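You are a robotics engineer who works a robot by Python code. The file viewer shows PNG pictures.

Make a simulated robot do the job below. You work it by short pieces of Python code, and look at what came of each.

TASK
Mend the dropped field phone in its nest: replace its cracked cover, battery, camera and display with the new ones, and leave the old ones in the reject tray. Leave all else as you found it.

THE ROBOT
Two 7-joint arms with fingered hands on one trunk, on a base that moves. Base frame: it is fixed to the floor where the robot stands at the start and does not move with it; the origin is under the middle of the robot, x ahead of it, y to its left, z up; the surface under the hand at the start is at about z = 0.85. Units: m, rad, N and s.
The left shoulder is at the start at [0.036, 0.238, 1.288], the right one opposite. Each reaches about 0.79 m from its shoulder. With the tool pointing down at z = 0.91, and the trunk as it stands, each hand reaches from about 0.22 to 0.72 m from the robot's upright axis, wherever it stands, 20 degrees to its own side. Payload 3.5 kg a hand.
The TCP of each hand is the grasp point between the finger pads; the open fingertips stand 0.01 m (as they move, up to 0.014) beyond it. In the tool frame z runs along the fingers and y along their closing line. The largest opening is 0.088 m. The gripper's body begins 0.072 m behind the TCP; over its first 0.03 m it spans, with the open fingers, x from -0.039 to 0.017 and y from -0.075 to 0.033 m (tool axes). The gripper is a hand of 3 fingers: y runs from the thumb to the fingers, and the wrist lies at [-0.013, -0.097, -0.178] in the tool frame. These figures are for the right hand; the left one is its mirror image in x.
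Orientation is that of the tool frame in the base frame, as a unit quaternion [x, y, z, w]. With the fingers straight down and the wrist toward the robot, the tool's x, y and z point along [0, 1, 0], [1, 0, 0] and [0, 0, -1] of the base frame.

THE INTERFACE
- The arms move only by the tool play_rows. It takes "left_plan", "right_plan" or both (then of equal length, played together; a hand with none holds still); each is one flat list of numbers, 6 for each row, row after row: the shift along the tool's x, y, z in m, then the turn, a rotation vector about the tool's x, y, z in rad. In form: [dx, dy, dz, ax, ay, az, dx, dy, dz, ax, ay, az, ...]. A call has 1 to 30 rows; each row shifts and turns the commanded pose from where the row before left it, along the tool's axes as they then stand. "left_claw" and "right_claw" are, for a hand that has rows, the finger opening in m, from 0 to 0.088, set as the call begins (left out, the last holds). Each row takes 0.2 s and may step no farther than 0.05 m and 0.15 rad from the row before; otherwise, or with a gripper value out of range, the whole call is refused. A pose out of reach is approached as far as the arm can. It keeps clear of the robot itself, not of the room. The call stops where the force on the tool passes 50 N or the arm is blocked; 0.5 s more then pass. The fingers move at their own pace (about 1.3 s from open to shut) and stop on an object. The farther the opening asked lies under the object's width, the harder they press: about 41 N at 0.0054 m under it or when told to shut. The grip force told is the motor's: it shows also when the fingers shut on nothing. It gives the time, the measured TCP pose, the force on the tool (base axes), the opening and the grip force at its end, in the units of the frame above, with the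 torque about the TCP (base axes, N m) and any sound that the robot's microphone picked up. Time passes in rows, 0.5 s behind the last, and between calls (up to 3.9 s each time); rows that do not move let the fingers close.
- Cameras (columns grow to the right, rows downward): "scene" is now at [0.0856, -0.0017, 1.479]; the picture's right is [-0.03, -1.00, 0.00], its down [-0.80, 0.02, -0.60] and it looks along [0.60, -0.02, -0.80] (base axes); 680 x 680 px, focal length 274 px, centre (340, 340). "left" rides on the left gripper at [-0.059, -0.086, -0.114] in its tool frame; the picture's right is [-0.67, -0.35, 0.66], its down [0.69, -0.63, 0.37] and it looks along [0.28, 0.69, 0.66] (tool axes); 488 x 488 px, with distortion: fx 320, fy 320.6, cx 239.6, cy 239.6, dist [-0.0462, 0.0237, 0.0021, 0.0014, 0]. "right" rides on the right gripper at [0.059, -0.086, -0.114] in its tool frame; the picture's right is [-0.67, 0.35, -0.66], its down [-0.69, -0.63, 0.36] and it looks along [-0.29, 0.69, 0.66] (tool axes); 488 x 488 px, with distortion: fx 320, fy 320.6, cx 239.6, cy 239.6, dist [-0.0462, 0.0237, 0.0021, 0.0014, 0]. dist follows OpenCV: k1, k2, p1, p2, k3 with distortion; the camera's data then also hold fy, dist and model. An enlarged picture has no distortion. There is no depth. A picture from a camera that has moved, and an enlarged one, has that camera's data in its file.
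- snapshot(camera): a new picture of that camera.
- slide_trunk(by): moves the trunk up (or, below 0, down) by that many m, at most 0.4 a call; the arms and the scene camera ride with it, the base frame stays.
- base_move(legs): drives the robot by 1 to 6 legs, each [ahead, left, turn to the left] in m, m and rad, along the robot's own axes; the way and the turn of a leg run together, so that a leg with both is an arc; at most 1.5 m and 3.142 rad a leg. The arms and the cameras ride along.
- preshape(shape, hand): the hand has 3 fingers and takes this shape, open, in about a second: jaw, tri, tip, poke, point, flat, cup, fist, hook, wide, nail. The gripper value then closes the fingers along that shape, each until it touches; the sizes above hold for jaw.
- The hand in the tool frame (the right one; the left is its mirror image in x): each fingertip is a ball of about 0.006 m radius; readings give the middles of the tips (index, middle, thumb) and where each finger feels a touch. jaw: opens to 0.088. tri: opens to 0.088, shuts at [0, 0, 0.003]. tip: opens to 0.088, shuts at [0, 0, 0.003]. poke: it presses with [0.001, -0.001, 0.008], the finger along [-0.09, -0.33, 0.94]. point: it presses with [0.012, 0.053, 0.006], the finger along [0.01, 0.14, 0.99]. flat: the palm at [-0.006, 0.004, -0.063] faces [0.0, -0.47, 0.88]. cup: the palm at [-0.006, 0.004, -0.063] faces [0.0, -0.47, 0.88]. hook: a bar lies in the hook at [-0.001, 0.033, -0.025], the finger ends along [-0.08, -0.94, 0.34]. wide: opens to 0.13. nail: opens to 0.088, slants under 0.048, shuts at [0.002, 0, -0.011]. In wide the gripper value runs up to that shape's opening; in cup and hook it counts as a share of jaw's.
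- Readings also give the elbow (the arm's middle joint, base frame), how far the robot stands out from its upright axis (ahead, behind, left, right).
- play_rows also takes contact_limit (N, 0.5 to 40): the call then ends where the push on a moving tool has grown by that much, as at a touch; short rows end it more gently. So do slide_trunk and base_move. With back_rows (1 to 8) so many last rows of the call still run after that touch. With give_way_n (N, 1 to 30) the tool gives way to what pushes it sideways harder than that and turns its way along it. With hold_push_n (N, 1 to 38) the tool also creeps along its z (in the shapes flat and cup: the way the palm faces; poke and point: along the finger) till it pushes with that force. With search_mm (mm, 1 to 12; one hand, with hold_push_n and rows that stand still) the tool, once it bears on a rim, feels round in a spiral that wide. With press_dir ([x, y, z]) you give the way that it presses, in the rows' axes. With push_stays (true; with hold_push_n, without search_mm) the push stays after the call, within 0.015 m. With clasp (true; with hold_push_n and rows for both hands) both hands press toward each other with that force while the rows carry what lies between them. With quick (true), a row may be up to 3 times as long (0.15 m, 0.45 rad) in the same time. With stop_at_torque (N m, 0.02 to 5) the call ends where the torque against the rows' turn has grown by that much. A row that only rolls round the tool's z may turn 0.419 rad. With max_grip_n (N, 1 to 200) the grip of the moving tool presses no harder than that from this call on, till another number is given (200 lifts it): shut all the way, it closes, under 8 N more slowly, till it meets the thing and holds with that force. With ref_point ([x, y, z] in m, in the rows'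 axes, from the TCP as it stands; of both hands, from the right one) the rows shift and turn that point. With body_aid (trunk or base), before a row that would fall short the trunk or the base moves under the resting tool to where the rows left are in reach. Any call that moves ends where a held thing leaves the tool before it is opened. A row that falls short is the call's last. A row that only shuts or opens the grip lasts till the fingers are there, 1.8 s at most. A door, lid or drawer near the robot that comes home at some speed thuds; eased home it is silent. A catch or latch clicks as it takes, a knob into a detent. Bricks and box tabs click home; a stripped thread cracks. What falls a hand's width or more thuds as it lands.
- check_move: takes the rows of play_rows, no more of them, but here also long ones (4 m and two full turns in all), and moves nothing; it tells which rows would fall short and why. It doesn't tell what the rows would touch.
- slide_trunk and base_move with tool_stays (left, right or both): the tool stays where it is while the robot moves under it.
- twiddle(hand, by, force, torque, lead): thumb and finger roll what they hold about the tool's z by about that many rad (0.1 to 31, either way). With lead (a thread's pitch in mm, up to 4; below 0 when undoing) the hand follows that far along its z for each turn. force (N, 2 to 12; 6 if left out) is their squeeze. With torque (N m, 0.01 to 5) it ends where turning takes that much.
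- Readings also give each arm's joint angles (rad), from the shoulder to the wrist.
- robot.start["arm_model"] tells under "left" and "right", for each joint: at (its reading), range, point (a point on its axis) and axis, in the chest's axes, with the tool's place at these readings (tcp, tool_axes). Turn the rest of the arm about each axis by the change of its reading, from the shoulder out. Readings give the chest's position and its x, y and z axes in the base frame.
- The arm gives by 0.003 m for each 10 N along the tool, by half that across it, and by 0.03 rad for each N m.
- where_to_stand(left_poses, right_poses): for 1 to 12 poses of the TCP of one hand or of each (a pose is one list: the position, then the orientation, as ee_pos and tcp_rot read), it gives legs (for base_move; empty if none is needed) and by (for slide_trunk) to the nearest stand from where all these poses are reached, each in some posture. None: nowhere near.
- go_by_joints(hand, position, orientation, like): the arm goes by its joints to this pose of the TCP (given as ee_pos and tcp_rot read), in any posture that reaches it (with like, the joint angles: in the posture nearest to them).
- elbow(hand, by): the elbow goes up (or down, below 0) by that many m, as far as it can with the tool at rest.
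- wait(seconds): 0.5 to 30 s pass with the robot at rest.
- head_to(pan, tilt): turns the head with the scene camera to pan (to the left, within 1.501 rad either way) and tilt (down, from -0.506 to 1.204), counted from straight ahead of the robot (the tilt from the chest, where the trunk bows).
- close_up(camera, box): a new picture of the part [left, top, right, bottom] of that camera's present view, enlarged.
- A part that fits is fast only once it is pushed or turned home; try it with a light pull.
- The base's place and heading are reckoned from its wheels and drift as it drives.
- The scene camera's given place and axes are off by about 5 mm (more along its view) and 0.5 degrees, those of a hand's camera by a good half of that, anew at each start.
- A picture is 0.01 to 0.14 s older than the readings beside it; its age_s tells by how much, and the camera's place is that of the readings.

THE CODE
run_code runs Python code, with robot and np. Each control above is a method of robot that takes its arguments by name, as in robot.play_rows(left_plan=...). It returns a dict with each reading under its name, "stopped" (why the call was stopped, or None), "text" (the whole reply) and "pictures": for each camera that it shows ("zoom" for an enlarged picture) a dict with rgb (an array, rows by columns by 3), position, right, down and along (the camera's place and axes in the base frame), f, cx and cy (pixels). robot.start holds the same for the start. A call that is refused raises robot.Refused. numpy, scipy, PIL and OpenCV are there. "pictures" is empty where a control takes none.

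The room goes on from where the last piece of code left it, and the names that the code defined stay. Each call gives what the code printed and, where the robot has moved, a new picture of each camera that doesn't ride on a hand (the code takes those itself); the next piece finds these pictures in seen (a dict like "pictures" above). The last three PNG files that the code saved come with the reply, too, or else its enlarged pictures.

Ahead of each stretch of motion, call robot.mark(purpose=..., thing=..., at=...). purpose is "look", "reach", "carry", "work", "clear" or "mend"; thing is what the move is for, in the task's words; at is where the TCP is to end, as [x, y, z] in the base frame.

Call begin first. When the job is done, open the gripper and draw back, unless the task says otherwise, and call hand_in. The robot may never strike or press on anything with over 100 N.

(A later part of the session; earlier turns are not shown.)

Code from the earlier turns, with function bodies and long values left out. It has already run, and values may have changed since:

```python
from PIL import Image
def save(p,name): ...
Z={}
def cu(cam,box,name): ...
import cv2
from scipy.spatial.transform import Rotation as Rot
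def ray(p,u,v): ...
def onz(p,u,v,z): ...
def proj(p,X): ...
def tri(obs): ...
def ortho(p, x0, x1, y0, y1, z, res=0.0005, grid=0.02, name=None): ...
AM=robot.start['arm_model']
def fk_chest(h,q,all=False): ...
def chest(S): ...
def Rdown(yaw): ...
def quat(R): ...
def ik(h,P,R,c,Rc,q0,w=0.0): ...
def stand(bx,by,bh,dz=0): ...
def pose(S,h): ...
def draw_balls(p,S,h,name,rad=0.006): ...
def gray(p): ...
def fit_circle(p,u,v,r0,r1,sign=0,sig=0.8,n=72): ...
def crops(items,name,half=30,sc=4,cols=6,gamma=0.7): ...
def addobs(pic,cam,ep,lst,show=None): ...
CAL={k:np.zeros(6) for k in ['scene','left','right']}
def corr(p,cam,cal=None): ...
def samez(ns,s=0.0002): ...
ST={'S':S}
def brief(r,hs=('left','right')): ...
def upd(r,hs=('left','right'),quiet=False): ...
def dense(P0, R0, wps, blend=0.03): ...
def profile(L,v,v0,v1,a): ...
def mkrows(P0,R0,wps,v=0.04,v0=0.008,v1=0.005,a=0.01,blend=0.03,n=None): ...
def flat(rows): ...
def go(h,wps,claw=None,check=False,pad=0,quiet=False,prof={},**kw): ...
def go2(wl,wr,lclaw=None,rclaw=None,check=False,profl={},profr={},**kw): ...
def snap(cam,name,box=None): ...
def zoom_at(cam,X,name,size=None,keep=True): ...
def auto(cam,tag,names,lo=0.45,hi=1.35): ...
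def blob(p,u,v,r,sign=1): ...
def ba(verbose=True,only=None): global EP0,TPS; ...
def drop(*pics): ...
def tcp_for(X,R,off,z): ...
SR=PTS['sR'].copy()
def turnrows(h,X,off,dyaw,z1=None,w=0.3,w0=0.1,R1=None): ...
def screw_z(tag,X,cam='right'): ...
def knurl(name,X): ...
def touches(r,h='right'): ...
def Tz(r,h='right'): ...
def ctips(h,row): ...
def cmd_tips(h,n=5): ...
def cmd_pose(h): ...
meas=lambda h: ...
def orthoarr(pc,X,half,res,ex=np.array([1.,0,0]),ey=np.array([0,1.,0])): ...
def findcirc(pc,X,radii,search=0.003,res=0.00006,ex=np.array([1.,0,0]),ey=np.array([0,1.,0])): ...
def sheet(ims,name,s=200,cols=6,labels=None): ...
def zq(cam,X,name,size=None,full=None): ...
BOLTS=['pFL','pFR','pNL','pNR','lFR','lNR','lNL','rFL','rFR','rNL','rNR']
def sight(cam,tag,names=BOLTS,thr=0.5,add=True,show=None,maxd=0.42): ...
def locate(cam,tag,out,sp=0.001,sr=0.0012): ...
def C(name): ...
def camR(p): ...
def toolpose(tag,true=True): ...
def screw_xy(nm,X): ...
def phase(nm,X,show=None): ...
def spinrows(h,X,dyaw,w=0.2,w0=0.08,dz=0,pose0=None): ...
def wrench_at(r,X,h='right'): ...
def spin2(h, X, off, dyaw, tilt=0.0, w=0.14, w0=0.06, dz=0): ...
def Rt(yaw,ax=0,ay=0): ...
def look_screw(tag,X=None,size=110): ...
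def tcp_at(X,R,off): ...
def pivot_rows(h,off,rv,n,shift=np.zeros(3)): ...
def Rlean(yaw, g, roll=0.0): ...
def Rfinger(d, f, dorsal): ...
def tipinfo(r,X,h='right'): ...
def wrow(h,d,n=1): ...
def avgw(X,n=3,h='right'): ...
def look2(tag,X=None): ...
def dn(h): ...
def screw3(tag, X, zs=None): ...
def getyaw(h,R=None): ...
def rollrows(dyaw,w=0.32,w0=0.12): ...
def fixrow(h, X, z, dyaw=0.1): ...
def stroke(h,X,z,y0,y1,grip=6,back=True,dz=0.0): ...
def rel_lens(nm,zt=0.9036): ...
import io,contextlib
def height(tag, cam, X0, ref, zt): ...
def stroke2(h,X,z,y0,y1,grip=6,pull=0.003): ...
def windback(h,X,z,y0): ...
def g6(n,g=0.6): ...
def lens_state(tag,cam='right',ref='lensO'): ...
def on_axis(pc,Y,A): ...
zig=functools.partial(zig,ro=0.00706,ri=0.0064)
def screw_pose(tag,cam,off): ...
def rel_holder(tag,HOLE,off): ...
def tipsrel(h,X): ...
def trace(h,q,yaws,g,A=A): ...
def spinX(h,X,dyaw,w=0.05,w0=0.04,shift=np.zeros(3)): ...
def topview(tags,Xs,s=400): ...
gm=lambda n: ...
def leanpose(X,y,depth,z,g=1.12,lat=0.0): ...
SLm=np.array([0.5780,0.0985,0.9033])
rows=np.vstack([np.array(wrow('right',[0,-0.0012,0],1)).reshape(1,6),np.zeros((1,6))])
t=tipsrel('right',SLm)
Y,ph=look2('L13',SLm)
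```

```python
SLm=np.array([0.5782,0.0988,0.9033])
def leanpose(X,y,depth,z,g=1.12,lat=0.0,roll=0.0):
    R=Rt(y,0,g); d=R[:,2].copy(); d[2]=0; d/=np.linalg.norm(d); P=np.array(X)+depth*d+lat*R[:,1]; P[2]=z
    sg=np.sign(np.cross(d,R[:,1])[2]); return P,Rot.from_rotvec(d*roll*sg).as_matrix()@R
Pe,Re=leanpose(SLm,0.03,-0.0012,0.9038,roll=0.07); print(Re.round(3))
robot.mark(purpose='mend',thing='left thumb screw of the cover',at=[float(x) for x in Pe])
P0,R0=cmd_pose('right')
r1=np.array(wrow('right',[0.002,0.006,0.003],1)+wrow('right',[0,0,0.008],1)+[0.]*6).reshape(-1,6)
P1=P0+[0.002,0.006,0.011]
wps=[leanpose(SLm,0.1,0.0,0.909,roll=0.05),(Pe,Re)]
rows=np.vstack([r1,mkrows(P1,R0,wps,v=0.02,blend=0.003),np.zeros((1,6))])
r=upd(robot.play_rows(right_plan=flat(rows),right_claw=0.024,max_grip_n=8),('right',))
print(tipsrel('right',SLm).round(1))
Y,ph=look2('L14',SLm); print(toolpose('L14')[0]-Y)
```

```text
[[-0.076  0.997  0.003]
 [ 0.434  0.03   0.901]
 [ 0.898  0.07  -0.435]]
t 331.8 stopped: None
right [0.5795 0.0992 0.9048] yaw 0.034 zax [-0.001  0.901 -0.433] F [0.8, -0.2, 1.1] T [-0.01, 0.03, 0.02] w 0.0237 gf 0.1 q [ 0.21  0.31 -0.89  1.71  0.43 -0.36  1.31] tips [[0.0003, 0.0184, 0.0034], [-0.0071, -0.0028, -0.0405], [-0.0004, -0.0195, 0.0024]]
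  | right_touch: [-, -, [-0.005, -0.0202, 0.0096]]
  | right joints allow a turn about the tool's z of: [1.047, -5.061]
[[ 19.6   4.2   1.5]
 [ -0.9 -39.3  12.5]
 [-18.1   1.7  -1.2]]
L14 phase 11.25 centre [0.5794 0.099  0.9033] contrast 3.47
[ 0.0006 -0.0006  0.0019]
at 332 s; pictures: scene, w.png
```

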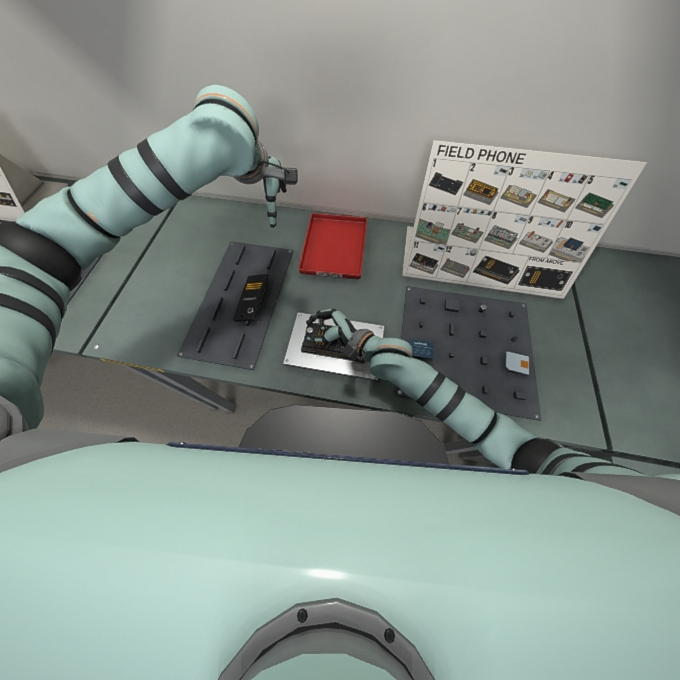

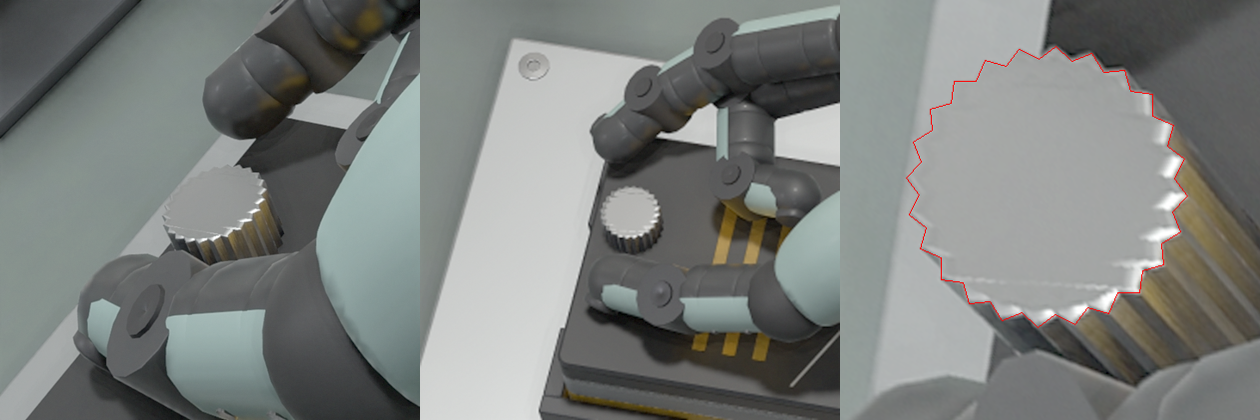

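```python
robot.mark(purpose='work',thing='left thumb screw of the cover',at=[0.5782,0.0973,0.9000])
def state(tag,h='right',X=None,show=True):
    X=SLm if X is None else X
    with contextlib.redirect_stdout(io.StringIO()): Y,ph=look2(tag,X)
    Pm,Rm=meas(h); d=Rm[:,2].copy(); d[2]=0; d/=np.linalg.norm(d); l=np.cross(d,[0,0,1.]); Pt=toolpose(tag)[0]; Pc=cmd_pose(h)[0]
    F=np.array(ST['S'][h+'_wrist_force']); t=tipsrel(h,X)
    with contextlib.redirect_stdout(io.StringIO()): T=wrench_at(ST['S'],X,h)
    o=dict(read=(Pm-X)@d*1e3,cam=(Pt-Y)@d*1e3,pic=(Pt-X)@d*1e3,cmd=(Pc-X)@d*1e3,latm=(Pm-X)@l*1e3,latc=(Pc-X)@l*1e3,Fd=F@d,Fl=F@l,Fz=F[2],Tz=T[2],Tr=T@d,ph=ph,zi=t[0,2],zt=t[2,2],gap=np.linalg.norm(t[0]-t[2]),gf=ST['S'][h+'_gripper_force'])
    print(tag,' '.join('%s %.2f'%kv for kv in o.items()),ST['S'][h+'_touch'] if h+'_touch' in ST['S'] else ''); return o,d,l
r=upd(robot.play_rows(right_plan=wrow('right',[0,0,-0.005],2)+[0.]*6,right_claw=0.024,hold_push_n=14,press_dir=dn('right')),('right',),True)
r=upd(robot.play_rows(right_plan=[0.]*30,right_claw=0.0,max_grip_n=12,hold_push_n=15,press_dir=dn('right')),('right',))
o,d,l=state('L15')
```

```text
t 334.4 stopped: None
right [0.5788 0.1014 0.8978] yaw 0.029 zax [ 0.003  0.904 -0.428] F [0.2, 4.2, 9.2] T [0.0, 0.01, 0.03] w 0.0048 gf 11.9 q [ 0.2   0.3  -0.89  1.68  0.42 -0.32  1.3 ] tips [[0.0037, 0.0067, 0.0042], [-0.0068, -0.003, -0.0412], [0.0062, -0.0092, 0.0025]]
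  | left_mean force: [-0.02, 0.12, -0.04]
  | right_mean force: [0.93, 1.58, 12.76]
  | right_touch: [[0.002, 0.0062, 0.0003], [-0.015, 0.0204, -0.0225], [0.0039, -0.0085, 0.0024]]
  | right joints allow a turn about the tool's z of: [1.047, -5.061]
L15 read 2.60 cam 1.91 pic 2.46 cmd 0.04 latm 0.59 latc 0.88 Fd 4.20 Fl 0.18 Fz 9.20 Tz 0.03 Tr 0.00 ph 10.50 zi -3.51 zt -1.61 gap 16.18 gf 11.90 [[0.002, 0.0062, 0.0003], [-0.015, 0.0204, -0.0225], [0.0039, -0.0085, 0.0024]]
at 334 s; pictures: scene, w.png
```

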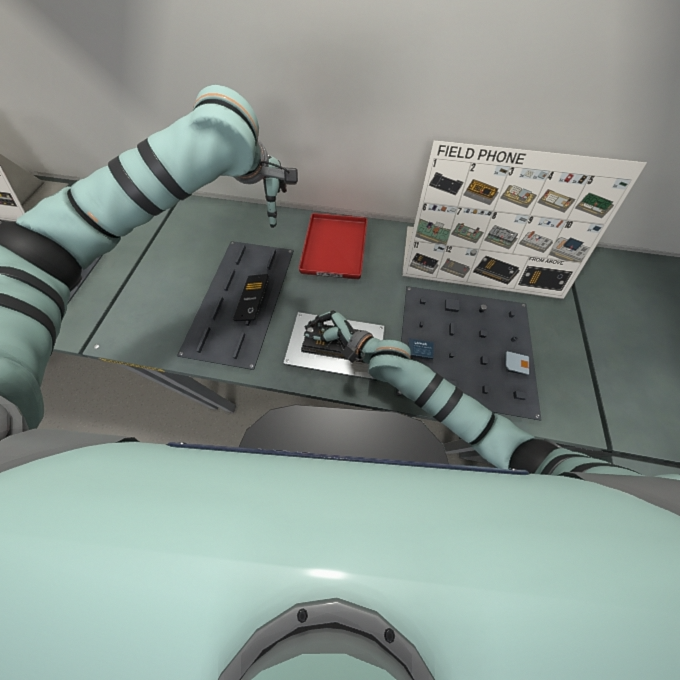

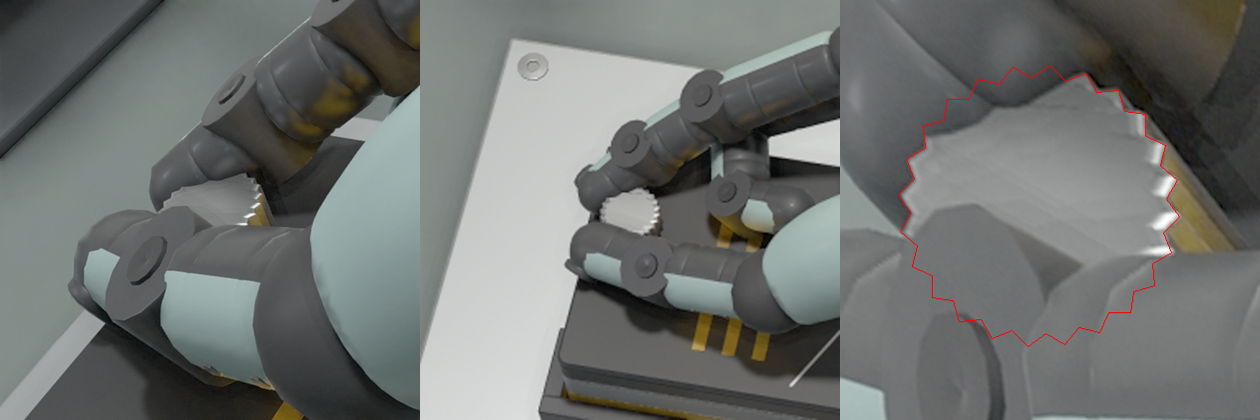

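```python
Pe,Re=leanpose(SLm,0.03,-0.0030,0.9030,roll=0.05)
robot.mark(purpose='mend',thing='left thumb screw of the cover',at=[float(x) for x in Pe])
P0,R0=cmd_pose('right'); print(P0)
Pu=P0.copy(); Pu[2]=0.9042; Pu[1]+=0.001
rows=np.vstack([np.zeros((1,6)),mkrows(P0,R0,[(Pu,R0),(Pe+[0,0,0.0008],Re),(Pe,Re)],v=0.006,v0=0.005,v1=0.003,blend=0.001)])
r=upd(robot.play_rows(right_plan=flat(rows),right_claw=0.022,max_grip_n=6),('right',))
print(tipsrel('right',SLm).round(1))
r=upd(robot.play_rows(right_plan=[0.]*18,right_claw=0.0,max_grip_n=6),('right',))
print(tipsrel('right',SLm).round(1))
o,d,l=state('L16')
```

```text
[0.5791 0.0988 0.8938]
t 337.3 stopped: None
right [0.5787 0.0962 0.9031] yaw 0.028 zax [-0.001  0.901 -0.434] F [-0.1, -0.4, 2.9] T [0.0, 0.07, -0.01] w 0.0212 gf 0.1 q [ 0.2   0.32 -0.88  1.72  0.44 -0.37  1.32] tips [[-0.0004, 0.0169, 0.0033], [-0.0077, -0.0042, -0.0384], [0.0015, -0.0164, 0.0033]]
  | right_touch: [-, -, [-0.0035, -0.019, 0.0098]]
  | right joints allow a turn about the tool's z of: [1.047, -5.061]
[[ 17.4   0.7  -1.1]
 [ -3.2 -40.6   9.3]
 [-16.    0.6  -1.2]]
t 338.7 stopped: None
right [0.5773 0.0956 0.9035] yaw 0.028 zax [-0.001  0.901 -0.434] F [-1.0, -1.0, 1.2] T [0.01, 0.02, 0.0] w 0.0122 gf 3.3 q [ 0.2   0.32 -0.88  1.72  0.44 -0.37  1.31] tips [[0.0004, 0.0121, 0.0027], [-0.0073, -0.0041, -0.0426], [0.001, -0.0111, 0.0018]]
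  | left_mean force: [0.02, 0.13, 0.07]
  | right_mean force: [-0.32, 0.08, 1.17]
  | right_touch: [[-0.0001, 0.0075, 0.0031], -, [-0.0006, -0.0082, 0.0044]]
  | right joints allow a turn about the tool's z of: [1.047, -5.061]
[[ 11.1  -0.3   0. ]
 [ -4.5 -44.9  11.9]
 [-12.   -1.5  -0.3]]
L16 read -3.20 cam -2.96 pic -3.06 cmd -3.13 latm -0.91 latc -0.12 Fd -1.00 Fl -1.00 Fz 1.20 Tz -0.00 Tr 0.02 ph 11.25 zi 0.04 zt -0.28 gap 23.23 gf 3.30 [[-0.0001, 0.0075, 0.0031], None, [-0.0006, -0.0082, 0.0044]]
at 339 s; pictures: scene, w.png
```

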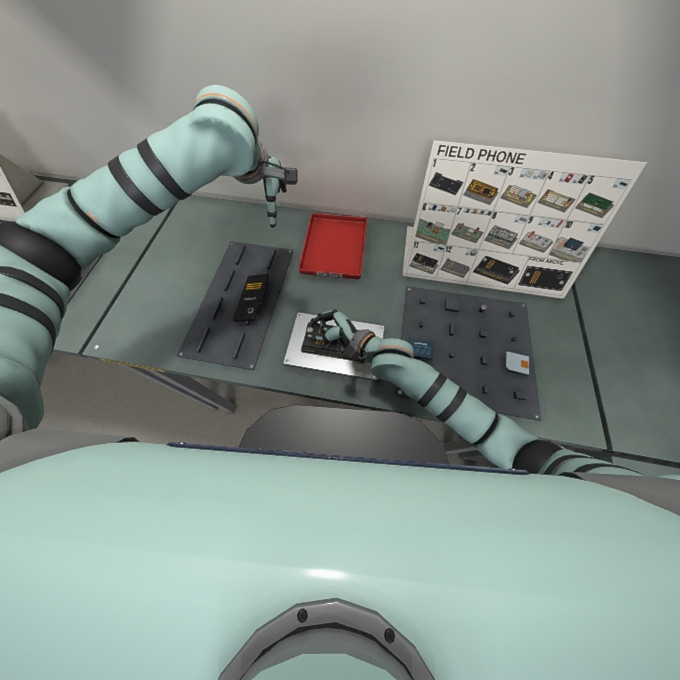

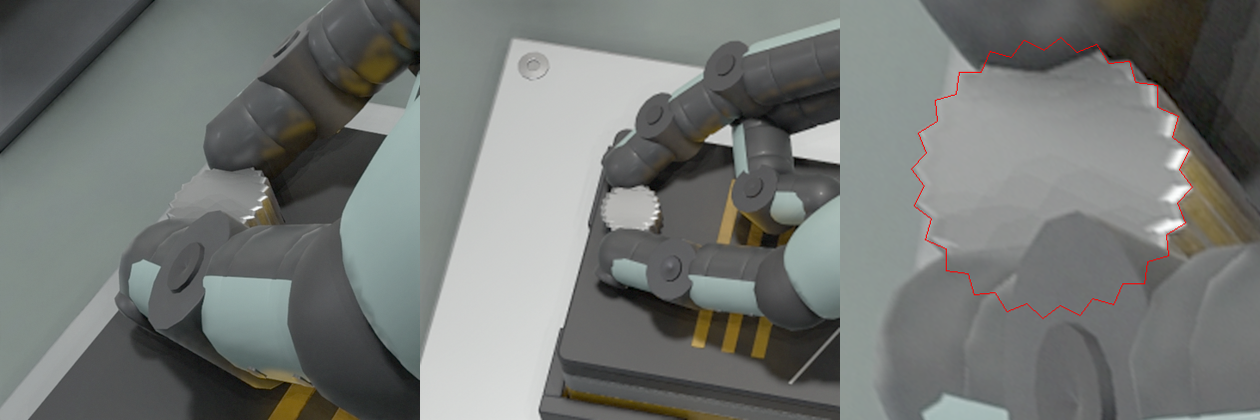

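```python
robot.mark(purpose='work',thing='left thumb screw of the cover',at=[0.5782,0.0970,0.9000])
r=upd(robot.play_rows(right_plan=wrow('right',[0.0003,0.0018,-0.0065],3)+[0.]*12,hold_push_n=16,press_dir=dn('right')),('right',))
t=tipsrel('right',SLm); print(t.round(1))
o,d,l=state('L17')
m=(t[0]+t[2])/2@d; print('mid',m)
if abs(m)<1.5:
    r=upd(robot.play_rows(right_plan=[0.]*18,max_grip_n=200,hold_push_n=16,press_dir=dn('right')),('right',))
    t=tipsrel('right',SLm); print(t.round(1)); o,d,l=state('L18')
```

```text
t 340.0 stopped: None
right [0.578  0.0959 0.9007] yaw 0.029 zax [-0.004  0.904 -0.428] F [0.8, -3.0, 17.0] T [0.09, -0.11, -0.03] w 0.0085 gf 6.5 q [ 0.21  0.32 -0.89  1.7   0.45 -0.35  1.31] tips [[0.0011, 0.0108, 0.0029], [-0.0071, -0.0031, -0.0478], [0.0034, -0.011, 0.0028]]
  | left_mean force: [-0.3, -0.52, 0.22]
  | right_mean force: [-0.09, -3.51, 19.52]
  | right_touch: [[-0.0011, 0.0098, 0.0067], -, [0.0016, -0.0078, 0.0062]]
  | right joints allow a turn about the tool's z of: [1.047, -5.061]
[[ 10.5   0.5  -2.3]
 [ -2.7 -49.2  11.3]
 [-11.4   0.8  -1.3]]
L17 read -2.90 cam -4.53 pic -4.78 cmd -0.97 latm -0.21 latc -0.12 Fd -3.00 Fl 0.79 Fz 17.00 Tz -0.03 Tr -0.11 ph 10.50 zi -2.29 zt -1.30 gap 21.92 gf 6.50 [[-0.0011, 0.0098, 0.0067], None, [0.0016, -0.0078, 0.0062]]
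mid 0.6360532766556014
t 340.9 stopped: None
right [0.5764 0.0968 0.9005] yaw 0.025 zax [ 0.002  0.902 -0.431] F [-3.3, -0.8, 12.5] T [0.07, -0.23, -0.09] w 0.0086 gf 41.3 q [ 0.2   0.31 -0.88  1.7   0.44 -0.35  1.31] tips [[0.0017, 0.0109, 0.003], [-0.0067, -0.0019, -0.0487], [0.0025, -0.0083, 0.0024]]
  | left_mean force: [0.34, -0.01, -0.14]
  | right_mean force: [-1.71, -0.97, 15.75]
  | right_touch: [[0.0004, 0.0085, 0.0041], -, [0.0028, -0.0045, 0.0007]]
  | right joints allow a turn about the tool's z of: [1.047, -5.061]
[[  9.    1.7  -2. ]
 [ -3.4 -48.9  12.1]
 [-10.2   1.   -2. ]]
L18 read -2.00 cam -2.19 pic -1.24 cmd -0.88 latm -1.80 latc -0.12 Fd -0.81 Fl -3.30 Fz 12.50 Tz -0.10 Tr -0.20 ph 11.25 zi -1.95 zt -2.05 gap 19.23 gf 41.30 [[0.0004, 0.0085, 0.0041], None, [0.0028, -0.0045, 0.0007]]
at 341 s; pictures: scene, w.png
```

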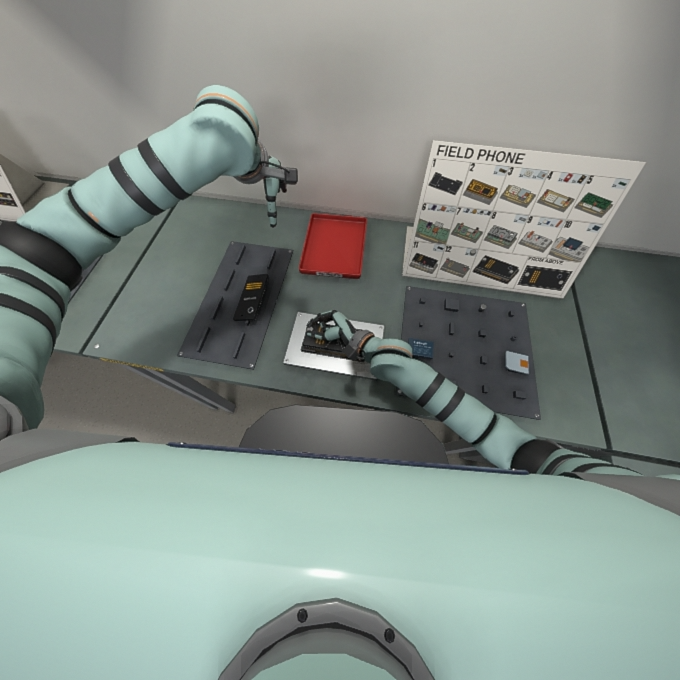

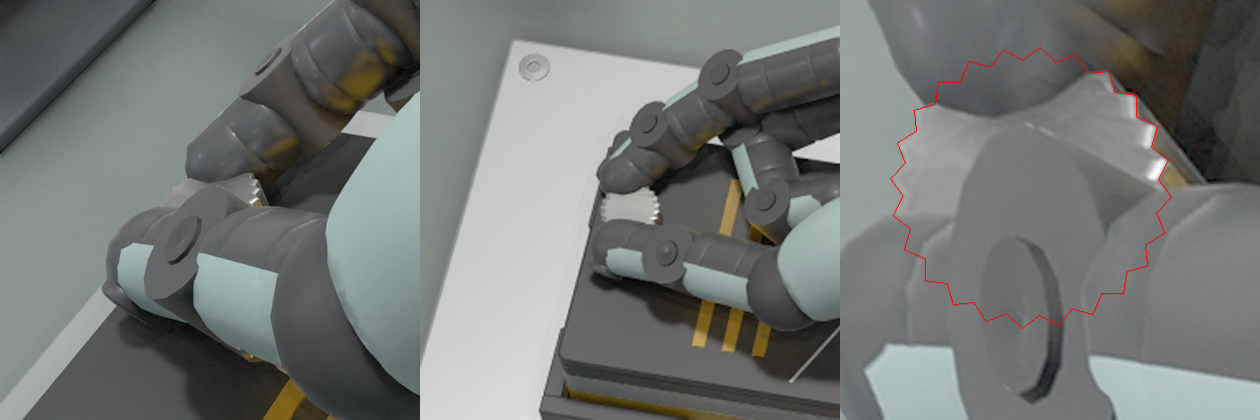

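```python
def swing_step(tag,dy,shift_d,h='right',shift_l=0.0,push=17,X=None):
    X=SLm if X is None else X
    R=cmd_pose(h)[1]; d=R[:,2].copy(); d[2]=0; d/=np.linalg.norm(d); l=np.cross(d,[0,0,1.])
    rows=spinX(h,X,dy,w=0.06,w0=0.05,shift=d*shift_d*1e-3+l*shift_l*1e-3)
    r=upd(robot.play_rows(**{h+'_plan':flat(rows)},hold_push_n=push,press_dir=dn(h)),(h,),True)
    if r['stopped']: print(r['stopped'])
    o,d,l=state(tag,h,X); t=tipsrel(h,X); o['mid']=(t[0]+t[2])/2@d; print('   tips along: index %.1f thumb %.1f mid %.1f'%(t[0]@d,t[2]@d,o['mid'])); return o
o=swing_step('L19',0.16,-0.7,shift_l=-0.5)
```

```text
L19 read 6.76 cam 6.31 pic 6.59 cmd -1.57 latm -2.35 latc -0.54 Fd 13.71 Fl -6.50 Fz 10.40 Tz 0.02 Tr -0.15 ph 12.00 zi -4.27 zt -0.79 gap 10.71 gf 40.80 [[-0.0002, 0.0074, -0.0025], [-0.0101, 0.0215, -0.0263], [0.0033, -0.0019, -0.0056]]
   tips along: index 8.8 thumb 8.1 mid 8.4
at 342 s; pictures: scene, w.png
```

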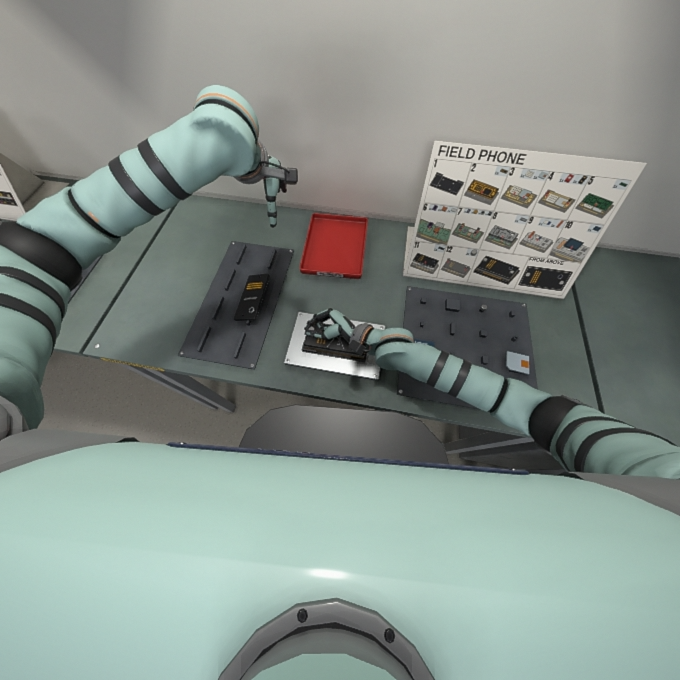

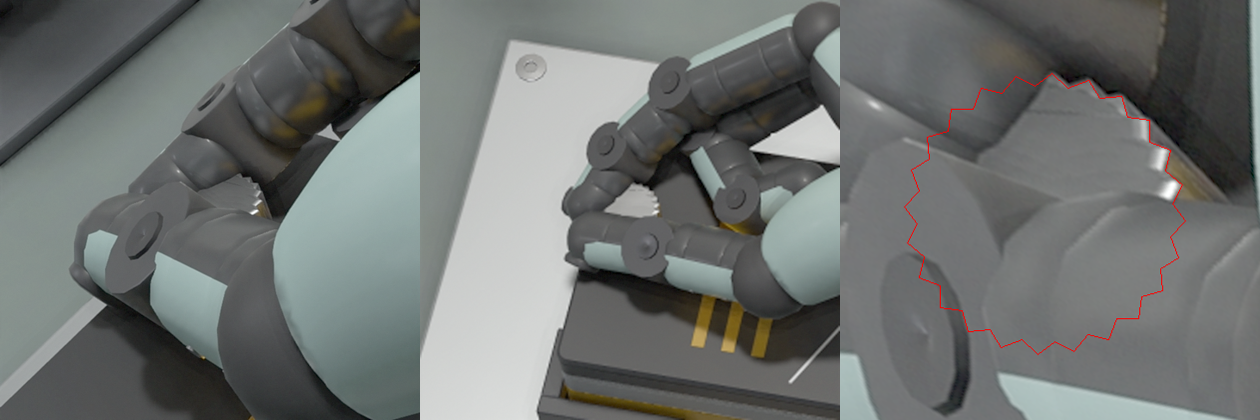

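```python
o=swing_step('L20',0.25,-3.0,push=20)
topview(['L14','L20'],[[0.5794,0.099,0.9033],SLm])
```

```text
stopped in row 2 (right hand): the held thing left the tool; the commanded pose is now the measured one
L20 read 9.57 cam 8.81 pic 10.01 cmd 6.45 latm 4.38 latc 1.98 Fd 11.39 Fl 9.49 Fz 3.60 Tz -0.02 Tr -0.06 ph 12.00 zi -1.02 zt 11.44 gap 25.65 gf 40.80 [[0.0021, 0.0001, -0.0059], [-0.0118, 0.0098, -0.0264], None]
   tips along: index 9.1 thumb 4.4 mid 6.7
at 348 s; pictures: scene, w.png, w2.png
```

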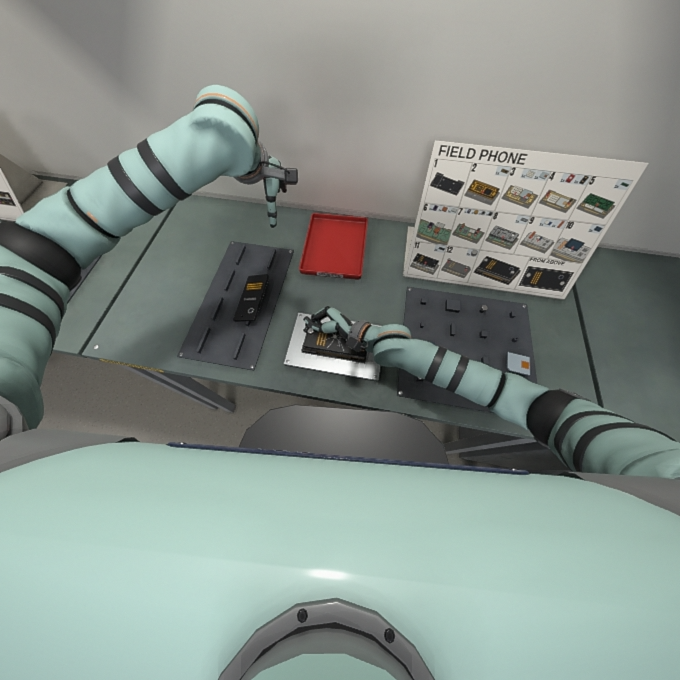

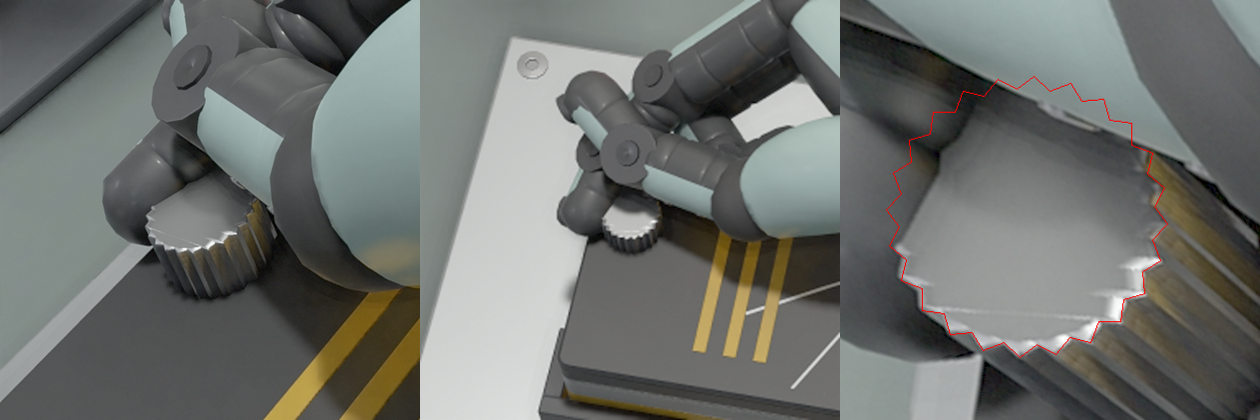

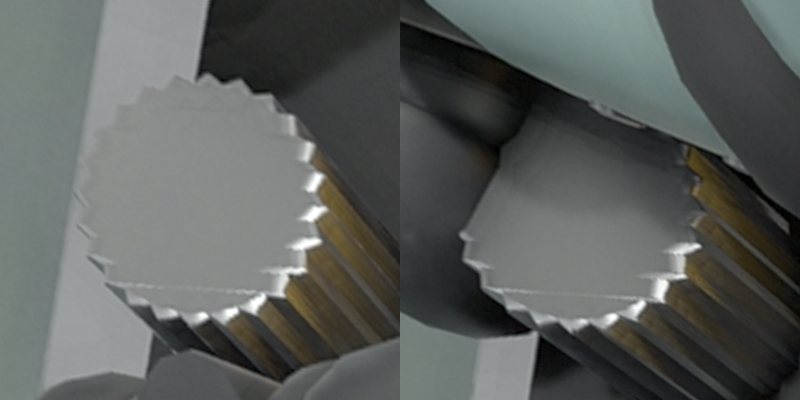

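```python
cc,RR=chest(ST['S'])
def links(h,q):
    m=AM[h]; R=np.eye(3); t=np.zeros(3); pts=[];axs=[]
    for i in range(7):
        a=np.array(m['axis'][i]);a/=np.linalg.norm(a);p=np.array(m['point'][i])
        pts.append(cc+RR@(R@p+t)); axs.append(RR@R@a)
        Ri=Rot.from_rotvec(a*(q[i]-m['at'][i])).as_matrix(); t=t+R@(p-Ri@p); R=R@Ri
    return np.array(pts),np.array(axs)
q=np.array(ST['S']['right_joint angles']); pts,axs=links('right',q)
snap('scene','W1',[290,280,470,420]); pc=C('W1'); im=np.ascontiguousarray(Z['W1']['rgb']).copy()
def dot(im,pc,X,c,r=5):
    u=proj(pc,np.array(X).reshape(1,3)).ravel(); cv2.circle(im,(int(u[0]),int(u[1])),r,c,-1)
dot(im,pc,pts[5],(255,255,0)); dot(im,pc,pts[5]+0.04*axs[5],(255,0,0)); dot(im,pc,pts[5]-0.04*axs[5],(0,0,255)); dot(im,pc,pts[6],(0,255,0)); dot(im,pc,pts[5]-0.06*axs[4],(255,0,255))
Image.fromarray(im).save('w.png'); print(pts[5],axs[4:].round(2))
q=np.array(ST['S']['left_joint angles'])
P0,R0=cmd_pose('left'); Pe,Re=leanpose(SLm,-0.45,-0.002,0.902,g=-1.3)
from scipy.spatial.transform import Slerp
sl=Slerp([0,1],Rot.from_matrix([R0,Re]))
for t in np.linspace(0.1,1,10):
    q,ep,er,mg=ik('left',P0+(Pe-P0)*t,sl(t).as_matrix(),cc,RR,q)
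print(q.round(2),ep,er,mg)
for y in np.arange(-0.75,0.6,0.15):
    P,R=leanpose(SLm,y,-0.002,0.902,g=-1.3); q,ep,er,mg=ik('left',P,R,cc,RR,q); pts,axs=links('left',q)
    print('%.2f'%y,q.round(2),'err %.4f'%ep,'wrist',pts[5].round(3),'ax6',axs[5].round(2),'elbow',pts[3].round(2))
```

```text
[ 0.513  -0.0734  0.9621] [[ 0.48  0.86 -0.14]
 [ 0.99  0.01 -0.12]
 [ 0.46  0.83 -0.31]]
[ 0.09  0.5  -0.38  1.53  2.21 -1.09  0.08] 1.83206855437931e-06 7.359362694695927e-05 0.6567628301325845
-0.75 [ 0.3   0.5  -0.47  1.29  2.41 -1.44  0.09] err 0.0000 wrist [0.628 0.294 0.937] ax6 [-0.19  0.33  0.93] elbow [0.37 0.39 1.02]
-0.60 [ 0.19  0.5  -0.42  1.41  2.31 -1.27  0.09] err 0.0000 wrist [0.598 0.299 0.937] ax6 [-0.23  0.3   0.93] elbow [0.34 0.39 1.02]
-0.45 [ 0.09  0.49 -0.37  1.52  2.2  -1.11  0.09] err 0.0000 wrist [0.568 0.3   0.937] ax6 [-0.28  0.26  0.93] elbow [0.31 0.4  1.01]
-0.30 [-0.01  0.46 -0.34  1.62  2.07 -0.94  0.1 ] err 0.0000 wrist [0.538 0.296 0.937] ax6 [-0.32  0.21  0.92] elbow [0.27 0.39 1.  ]
-0.15 [-0.1   0.42 -0.32  1.71  1.93 -0.78  0.12] err 0.0000 wrist [0.509 0.288 0.937] ax6 [-0.36  0.15  0.92] elbow [0.24 0.38 1.  ]
0.00 [-0.19  0.36 -0.31  1.79  1.77 -0.63  0.15] err 0.0000 wrist [0.481 0.276 0.937] ax6 [-0.4   0.08  0.91] elbow [0.22 0.37 1.  ]
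0.15 [-0.28  0.28 -0.29  1.84  1.57 -0.51  0.2 ] err 0.0000 wrist [0.456 0.259 0.937] ax6 [-0.44 -0.01  0.9 ] elbow [0.19 0.35 0.99]
0.30 [-0.36  0.14 -0.26  1.89  1.38 -0.44  0.25] err 0.0000 wrist [0.433 0.239 0.937] ax6 [-0.46 -0.1   0.88] elbow [0.16 0.31 0.99]
0.45 [-0.45 -0.01 -0.23  1.91  1.23 -0.37  0.23] err 0.0000 wrist [0.414 0.216 0.937] ax6 [-0.43 -0.16  0.89] elbow [0.14 0.26 1.  ]
0.60 [-0.52 -0.15 -0.24  1.91  1.13 -0.27  0.16] err 0.0000 wrist [0.398 0.19  0.937] ax6 [-0.38 -0.17  0.91] elbow [0.12 0.22 1.01]
at 354 s; pictures: scene, W1.png, w.png
```

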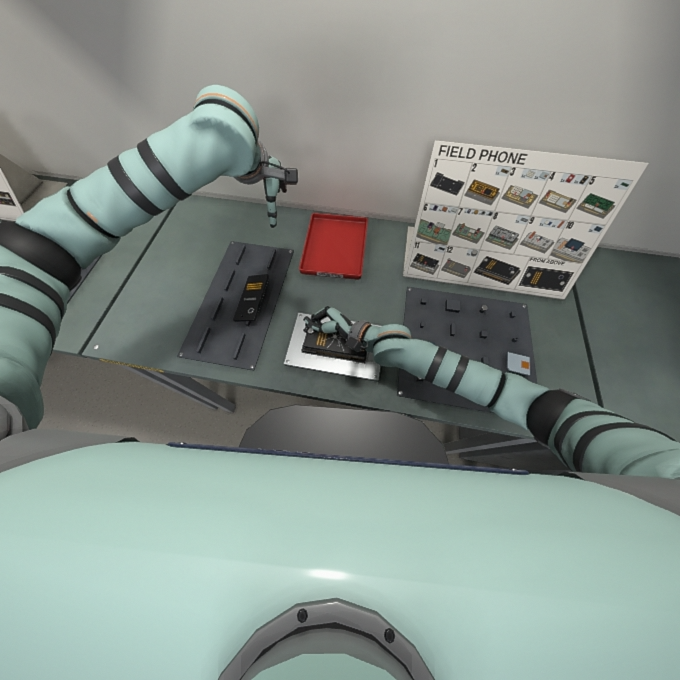

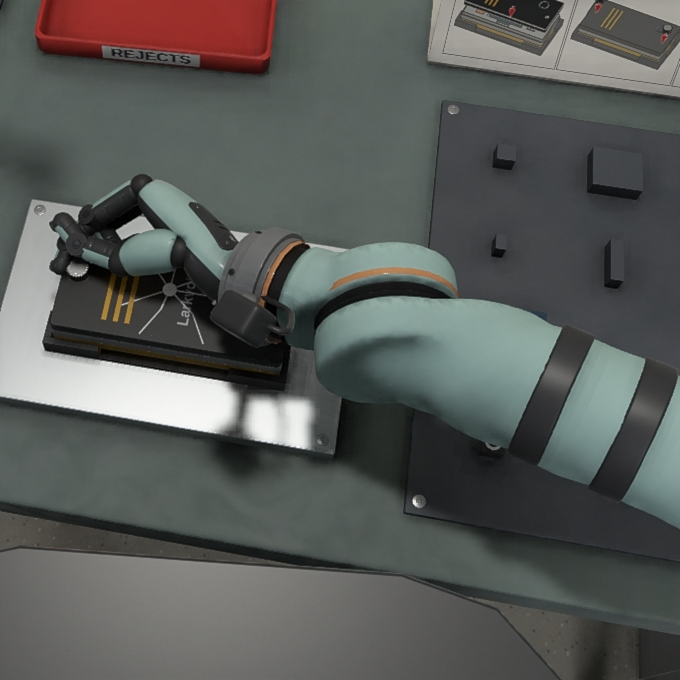

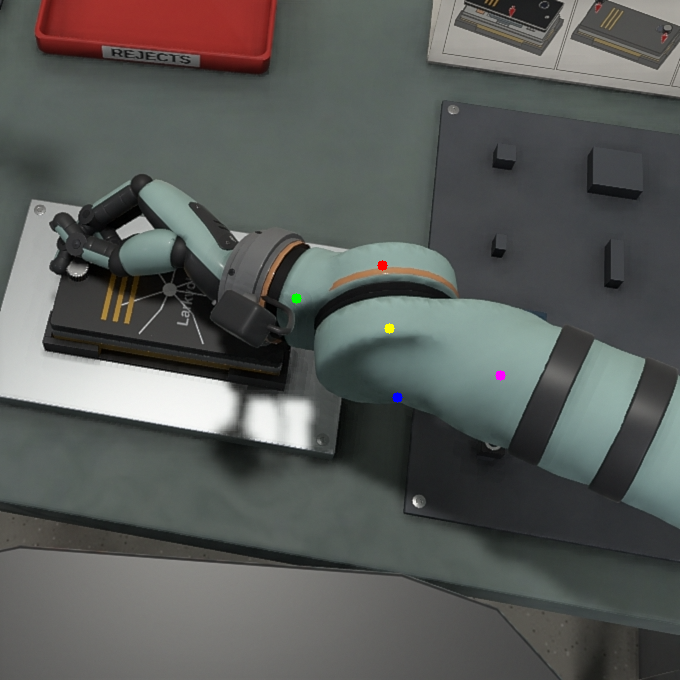

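```python
PL,RL=leanpose(SLm,-0.45,-0.004,0.918,g=-1.3)
robot.mark(purpose='mend',thing='left thumb screw of the cover',at=[float(x) for x in PL])
upd(robot.preshape(shape='tip',hand='left'),('left',),True)
P0,R0=cmd_pose('right')
r1=np.array(wrow('right',[0.004,0.006,0.003],1)+wrow('right',[0,0,0.009],1)).reshape(-1,6); P1=P0+[0.004,0.006,0.012]
wr=[(P1+[0,-0.008,0.02],Rt(0.2,0,1.0)),(np.array([0.556,0.012,0.935]),Rdown(0.0))]
wl=[(np.array([0.63,0.135,0.985]),Rt(-0.35,0,-0.95)),(PL+[0.002,0.006,0.018],RL),(PL,RL)]
a=mkrows(*cmd_pose('left'),wl); n=max(len(a),2+len(mkrows(P1,R0,wr,blend=0.01)))
a=mkrows(*cmd_pose('left'),wl,n=n); b=np.vstack([r1,mkrows(P1,R0,wr,blend=0.01,n=n-2)])
print(n,robot.check_move(left_plan=flat(a),right_plan=flat(b))['text'])
```

```text
16 every row is in reach
left fingertips at the last pose, as now bent (base frame): [[0.623, 0.079, 0.919], [0.594, 0.139, 0.922], [0.534, 0.123, 0.918]]
right fingertips at the last pose, as now bent (base frame): [[0.554, 0.015, 0.937], [0.555, 0.005, 0.985], [0.576, 0.023, 0.947]]
at 366 s; pictures: scene
```

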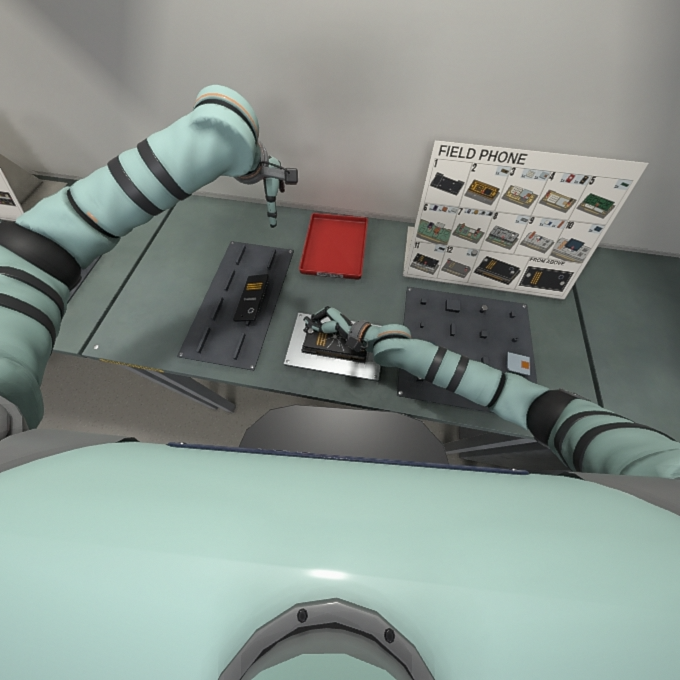

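```python
r=upd(robot.play_rows(left_plan=flat(a),right_plan=flat(b),left_claw=0.023,right_claw=0.023,max_grip_n=6))
def look2(tag,X=None,cam='right'):
    X=SR if X is None else X
    zq('scene',X,tag+'s',size=30); zq(cam,X,tag,size=110); Y,ph,vis=zig(tag,X,search=0.003)
    sheet([(255*(Z[n]['rgb']/255.)**0.6).astype(np.uint8) for n in [tag,tag+'s']]+[vis],'w.png',s=420); return Y,ph
o=sight('left','M1',BOLTS+['crack','lensO'],add=False); print([(x[1],x[4].round(1)) for x in o])
Y,ph=look2('M1a',SLm,'left'); print(r['left_elbow']); save(Z['M1'],'M1.png')
```

```text
t 372.7 stopped: None
left [0.579  0.102  0.9201] yaw -0.446 zax [-0.416 -0.869 -0.268] F [0.2, -0.8, 0.5] T [0.03, 0.0, 0.0] w 0.0237 gf 0.0 q [ 0.1   0.59 -0.45  1.61  2.24 -1.    0.09] tips [[0.0001, 0.0174, 0.003], [0.0068, -0.003, -0.0384], [0.0005, -0.018, 0.0018]]
right [0.5566 0.0108 0.9342] yaw -0.003 zax [-0.004 -0.001 -1.   ] F [0.6, -1.0, 0.6] T [-0.04, 0.02, -0.02] w 0.0226 gf 0.0 q [ 0.46  0.23 -1.01  2.06  0.68 -2.2   1.86] tips [[0.0001, 0.018, 0.0029], [-0.0069, -0.0028, -0.0394], [0.0001, -0.017, 0.0033]]
  | left joints allow a turn about the tool's z of: [1.222, -2.618]
  | right joints allow a turn about the tool's z of: [0.524, -5.76]
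[('pFR', array([-1.6, -1.1])), ('pNR', array([-1.5, -0.8])), ('rNL', array([-1.4, -0.7])), ('crack', array([-1.6, -0.8])), ('lensO', array([-1.6, -0.9]))]
M1a phase 11.25 centre [0.5768 0.098  0.9033] contrast 2.49
[0.3129, 0.4181, 1.0249]
at 373 s; pictures: scene, w.png, M1.png
```

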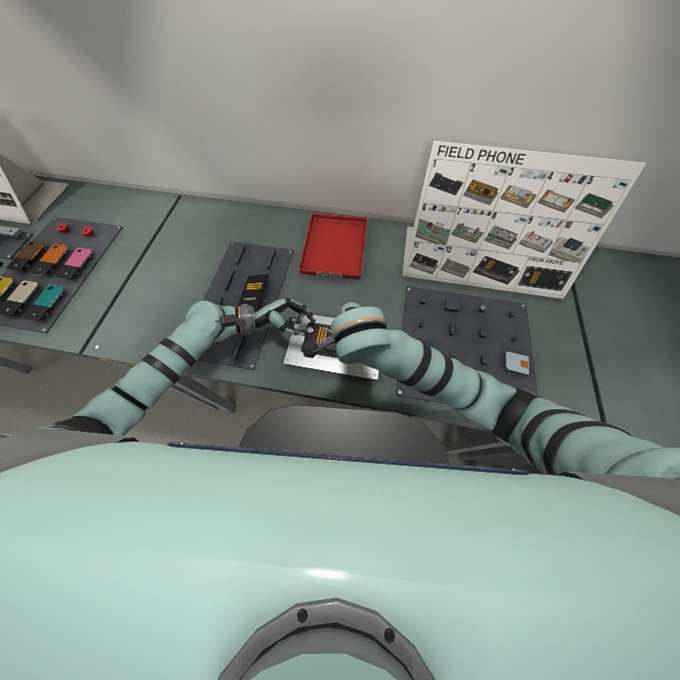

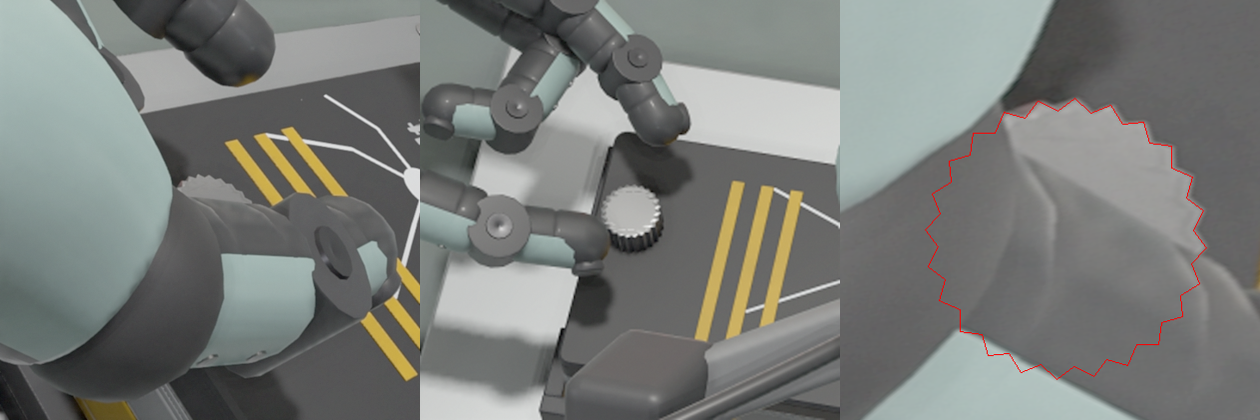

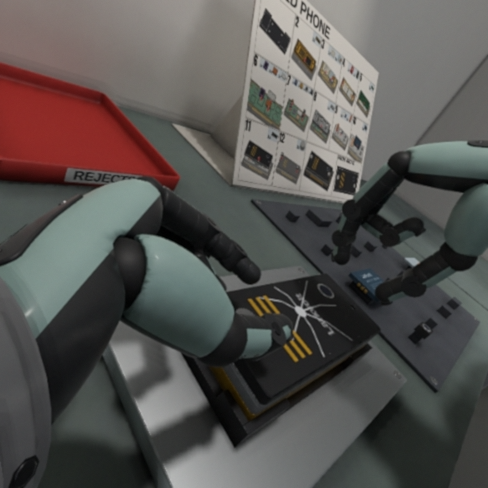

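```python
o=sight('left','M1',BOLTS,add=True)
with contextlib.redirect_stdout(io.StringIO()): ba(verbose=False)
print(CAL['left'])
Y,ph,_=zig('M1a',SLm,search=0.003)
def state(tag,h='right',X=None,show=True):
    X=SLm if X is None else X
    with contextlib.redirect_stdout(io.StringIO()): Y,ph=look2(tag,X,h)
    Pm,Rm=meas(h); d=Rm[:,2].copy(); d[2]=0; d/=np.linalg.norm(d); l=np.cross(d,[0,0,1.]); Pt=toolpose(tag)[0]; Pc=cmd_pose(h)[0]
    F=np.array(ST['S'][h+'_wrist_force']); t=tipsrel(h,X)
    with contextlib.redirect_stdout(io.StringIO()): T=wrench_at(ST['S'],X,h)
    o=dict(read=(Pm-X)@d*1e3,cam=(Pt-Y)@d*1e3,pic=(Pt-X)@d*1e3,cmd=(Pc-X)@d*1e3,latm=(Pm-X)@l*1e3,latcam=(Pt-Y)@l*1e3,latc=(Pc-X)@l*1e3,Fd=F@d,Fl=F@l,Fz=F[2],Tz=T[2],Tr=T@d,ph=ph,zi=t[0,2],zt=t[2,2],gap=np.linalg.norm(t[0]-t[2]),gf=ST['S'][h+'_gripper_force'],ai=t[0]@d,at=t[2]@d)
    print(tag,' '.join('%s %.2f'%kv for kv in o.items()),ST['S'][h+'_touch'] if h+'_touch' in ST['S'] else '',Y); return o,d,l
PL,RL=leanpose(SLm,-0.45,-0.0030,0.9012,g=-1.3)
robot.mark(purpose='reach',thing='left thumb screw of the cover',at=[float(x) for x in PL])
r=go('left',[(PL,RL)],prof=dict(v=0.005,v0=0.004,v1=0.002),contact_limit=3)
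o,d,l=state('M2','left')
```

```text
[-0.0036 -0.0011  0.0003 -0.0027 -0.0005 -0.0014]
M1a phase 11.25 centre [0.5772 0.098  0.9033] contrast 2.52
t 373.9 stopped: None
left [0.5784 0.0997 0.9022] yaw -0.447 zax [-0.417 -0.87  -0.265] F [0.5, 0.0, 0.0] T [0.02, 0.0, 0.01] w 0.0237 gf 0.1 q [ 0.11  0.55 -0.45  1.54  2.26 -1.02  0.04] tips [[0.0001, 0.0174, 0.003], [0.0068, -0.003, -0.0384], [0.0005, -0.018, 0.0018]]
  | left joints allow a turn about the tool's z of: [1.222, -2.618]
M2 read -0.90 cam -4.52 pic -2.71 cmd -3.10 latm 0.21 latcam 0.78 latc -0.23 Fd -0.22 Fl -0.45 Fz 0.00 Tz 0.01 Tr -0.01 ph 11.25 zi -2.00 zt -2.05 gap 35.42 gf 0.10 ai 1.97 at 0.71  [0.5786 0.0966 0.9033]
at 374 s; pictures: scene, w.png
```

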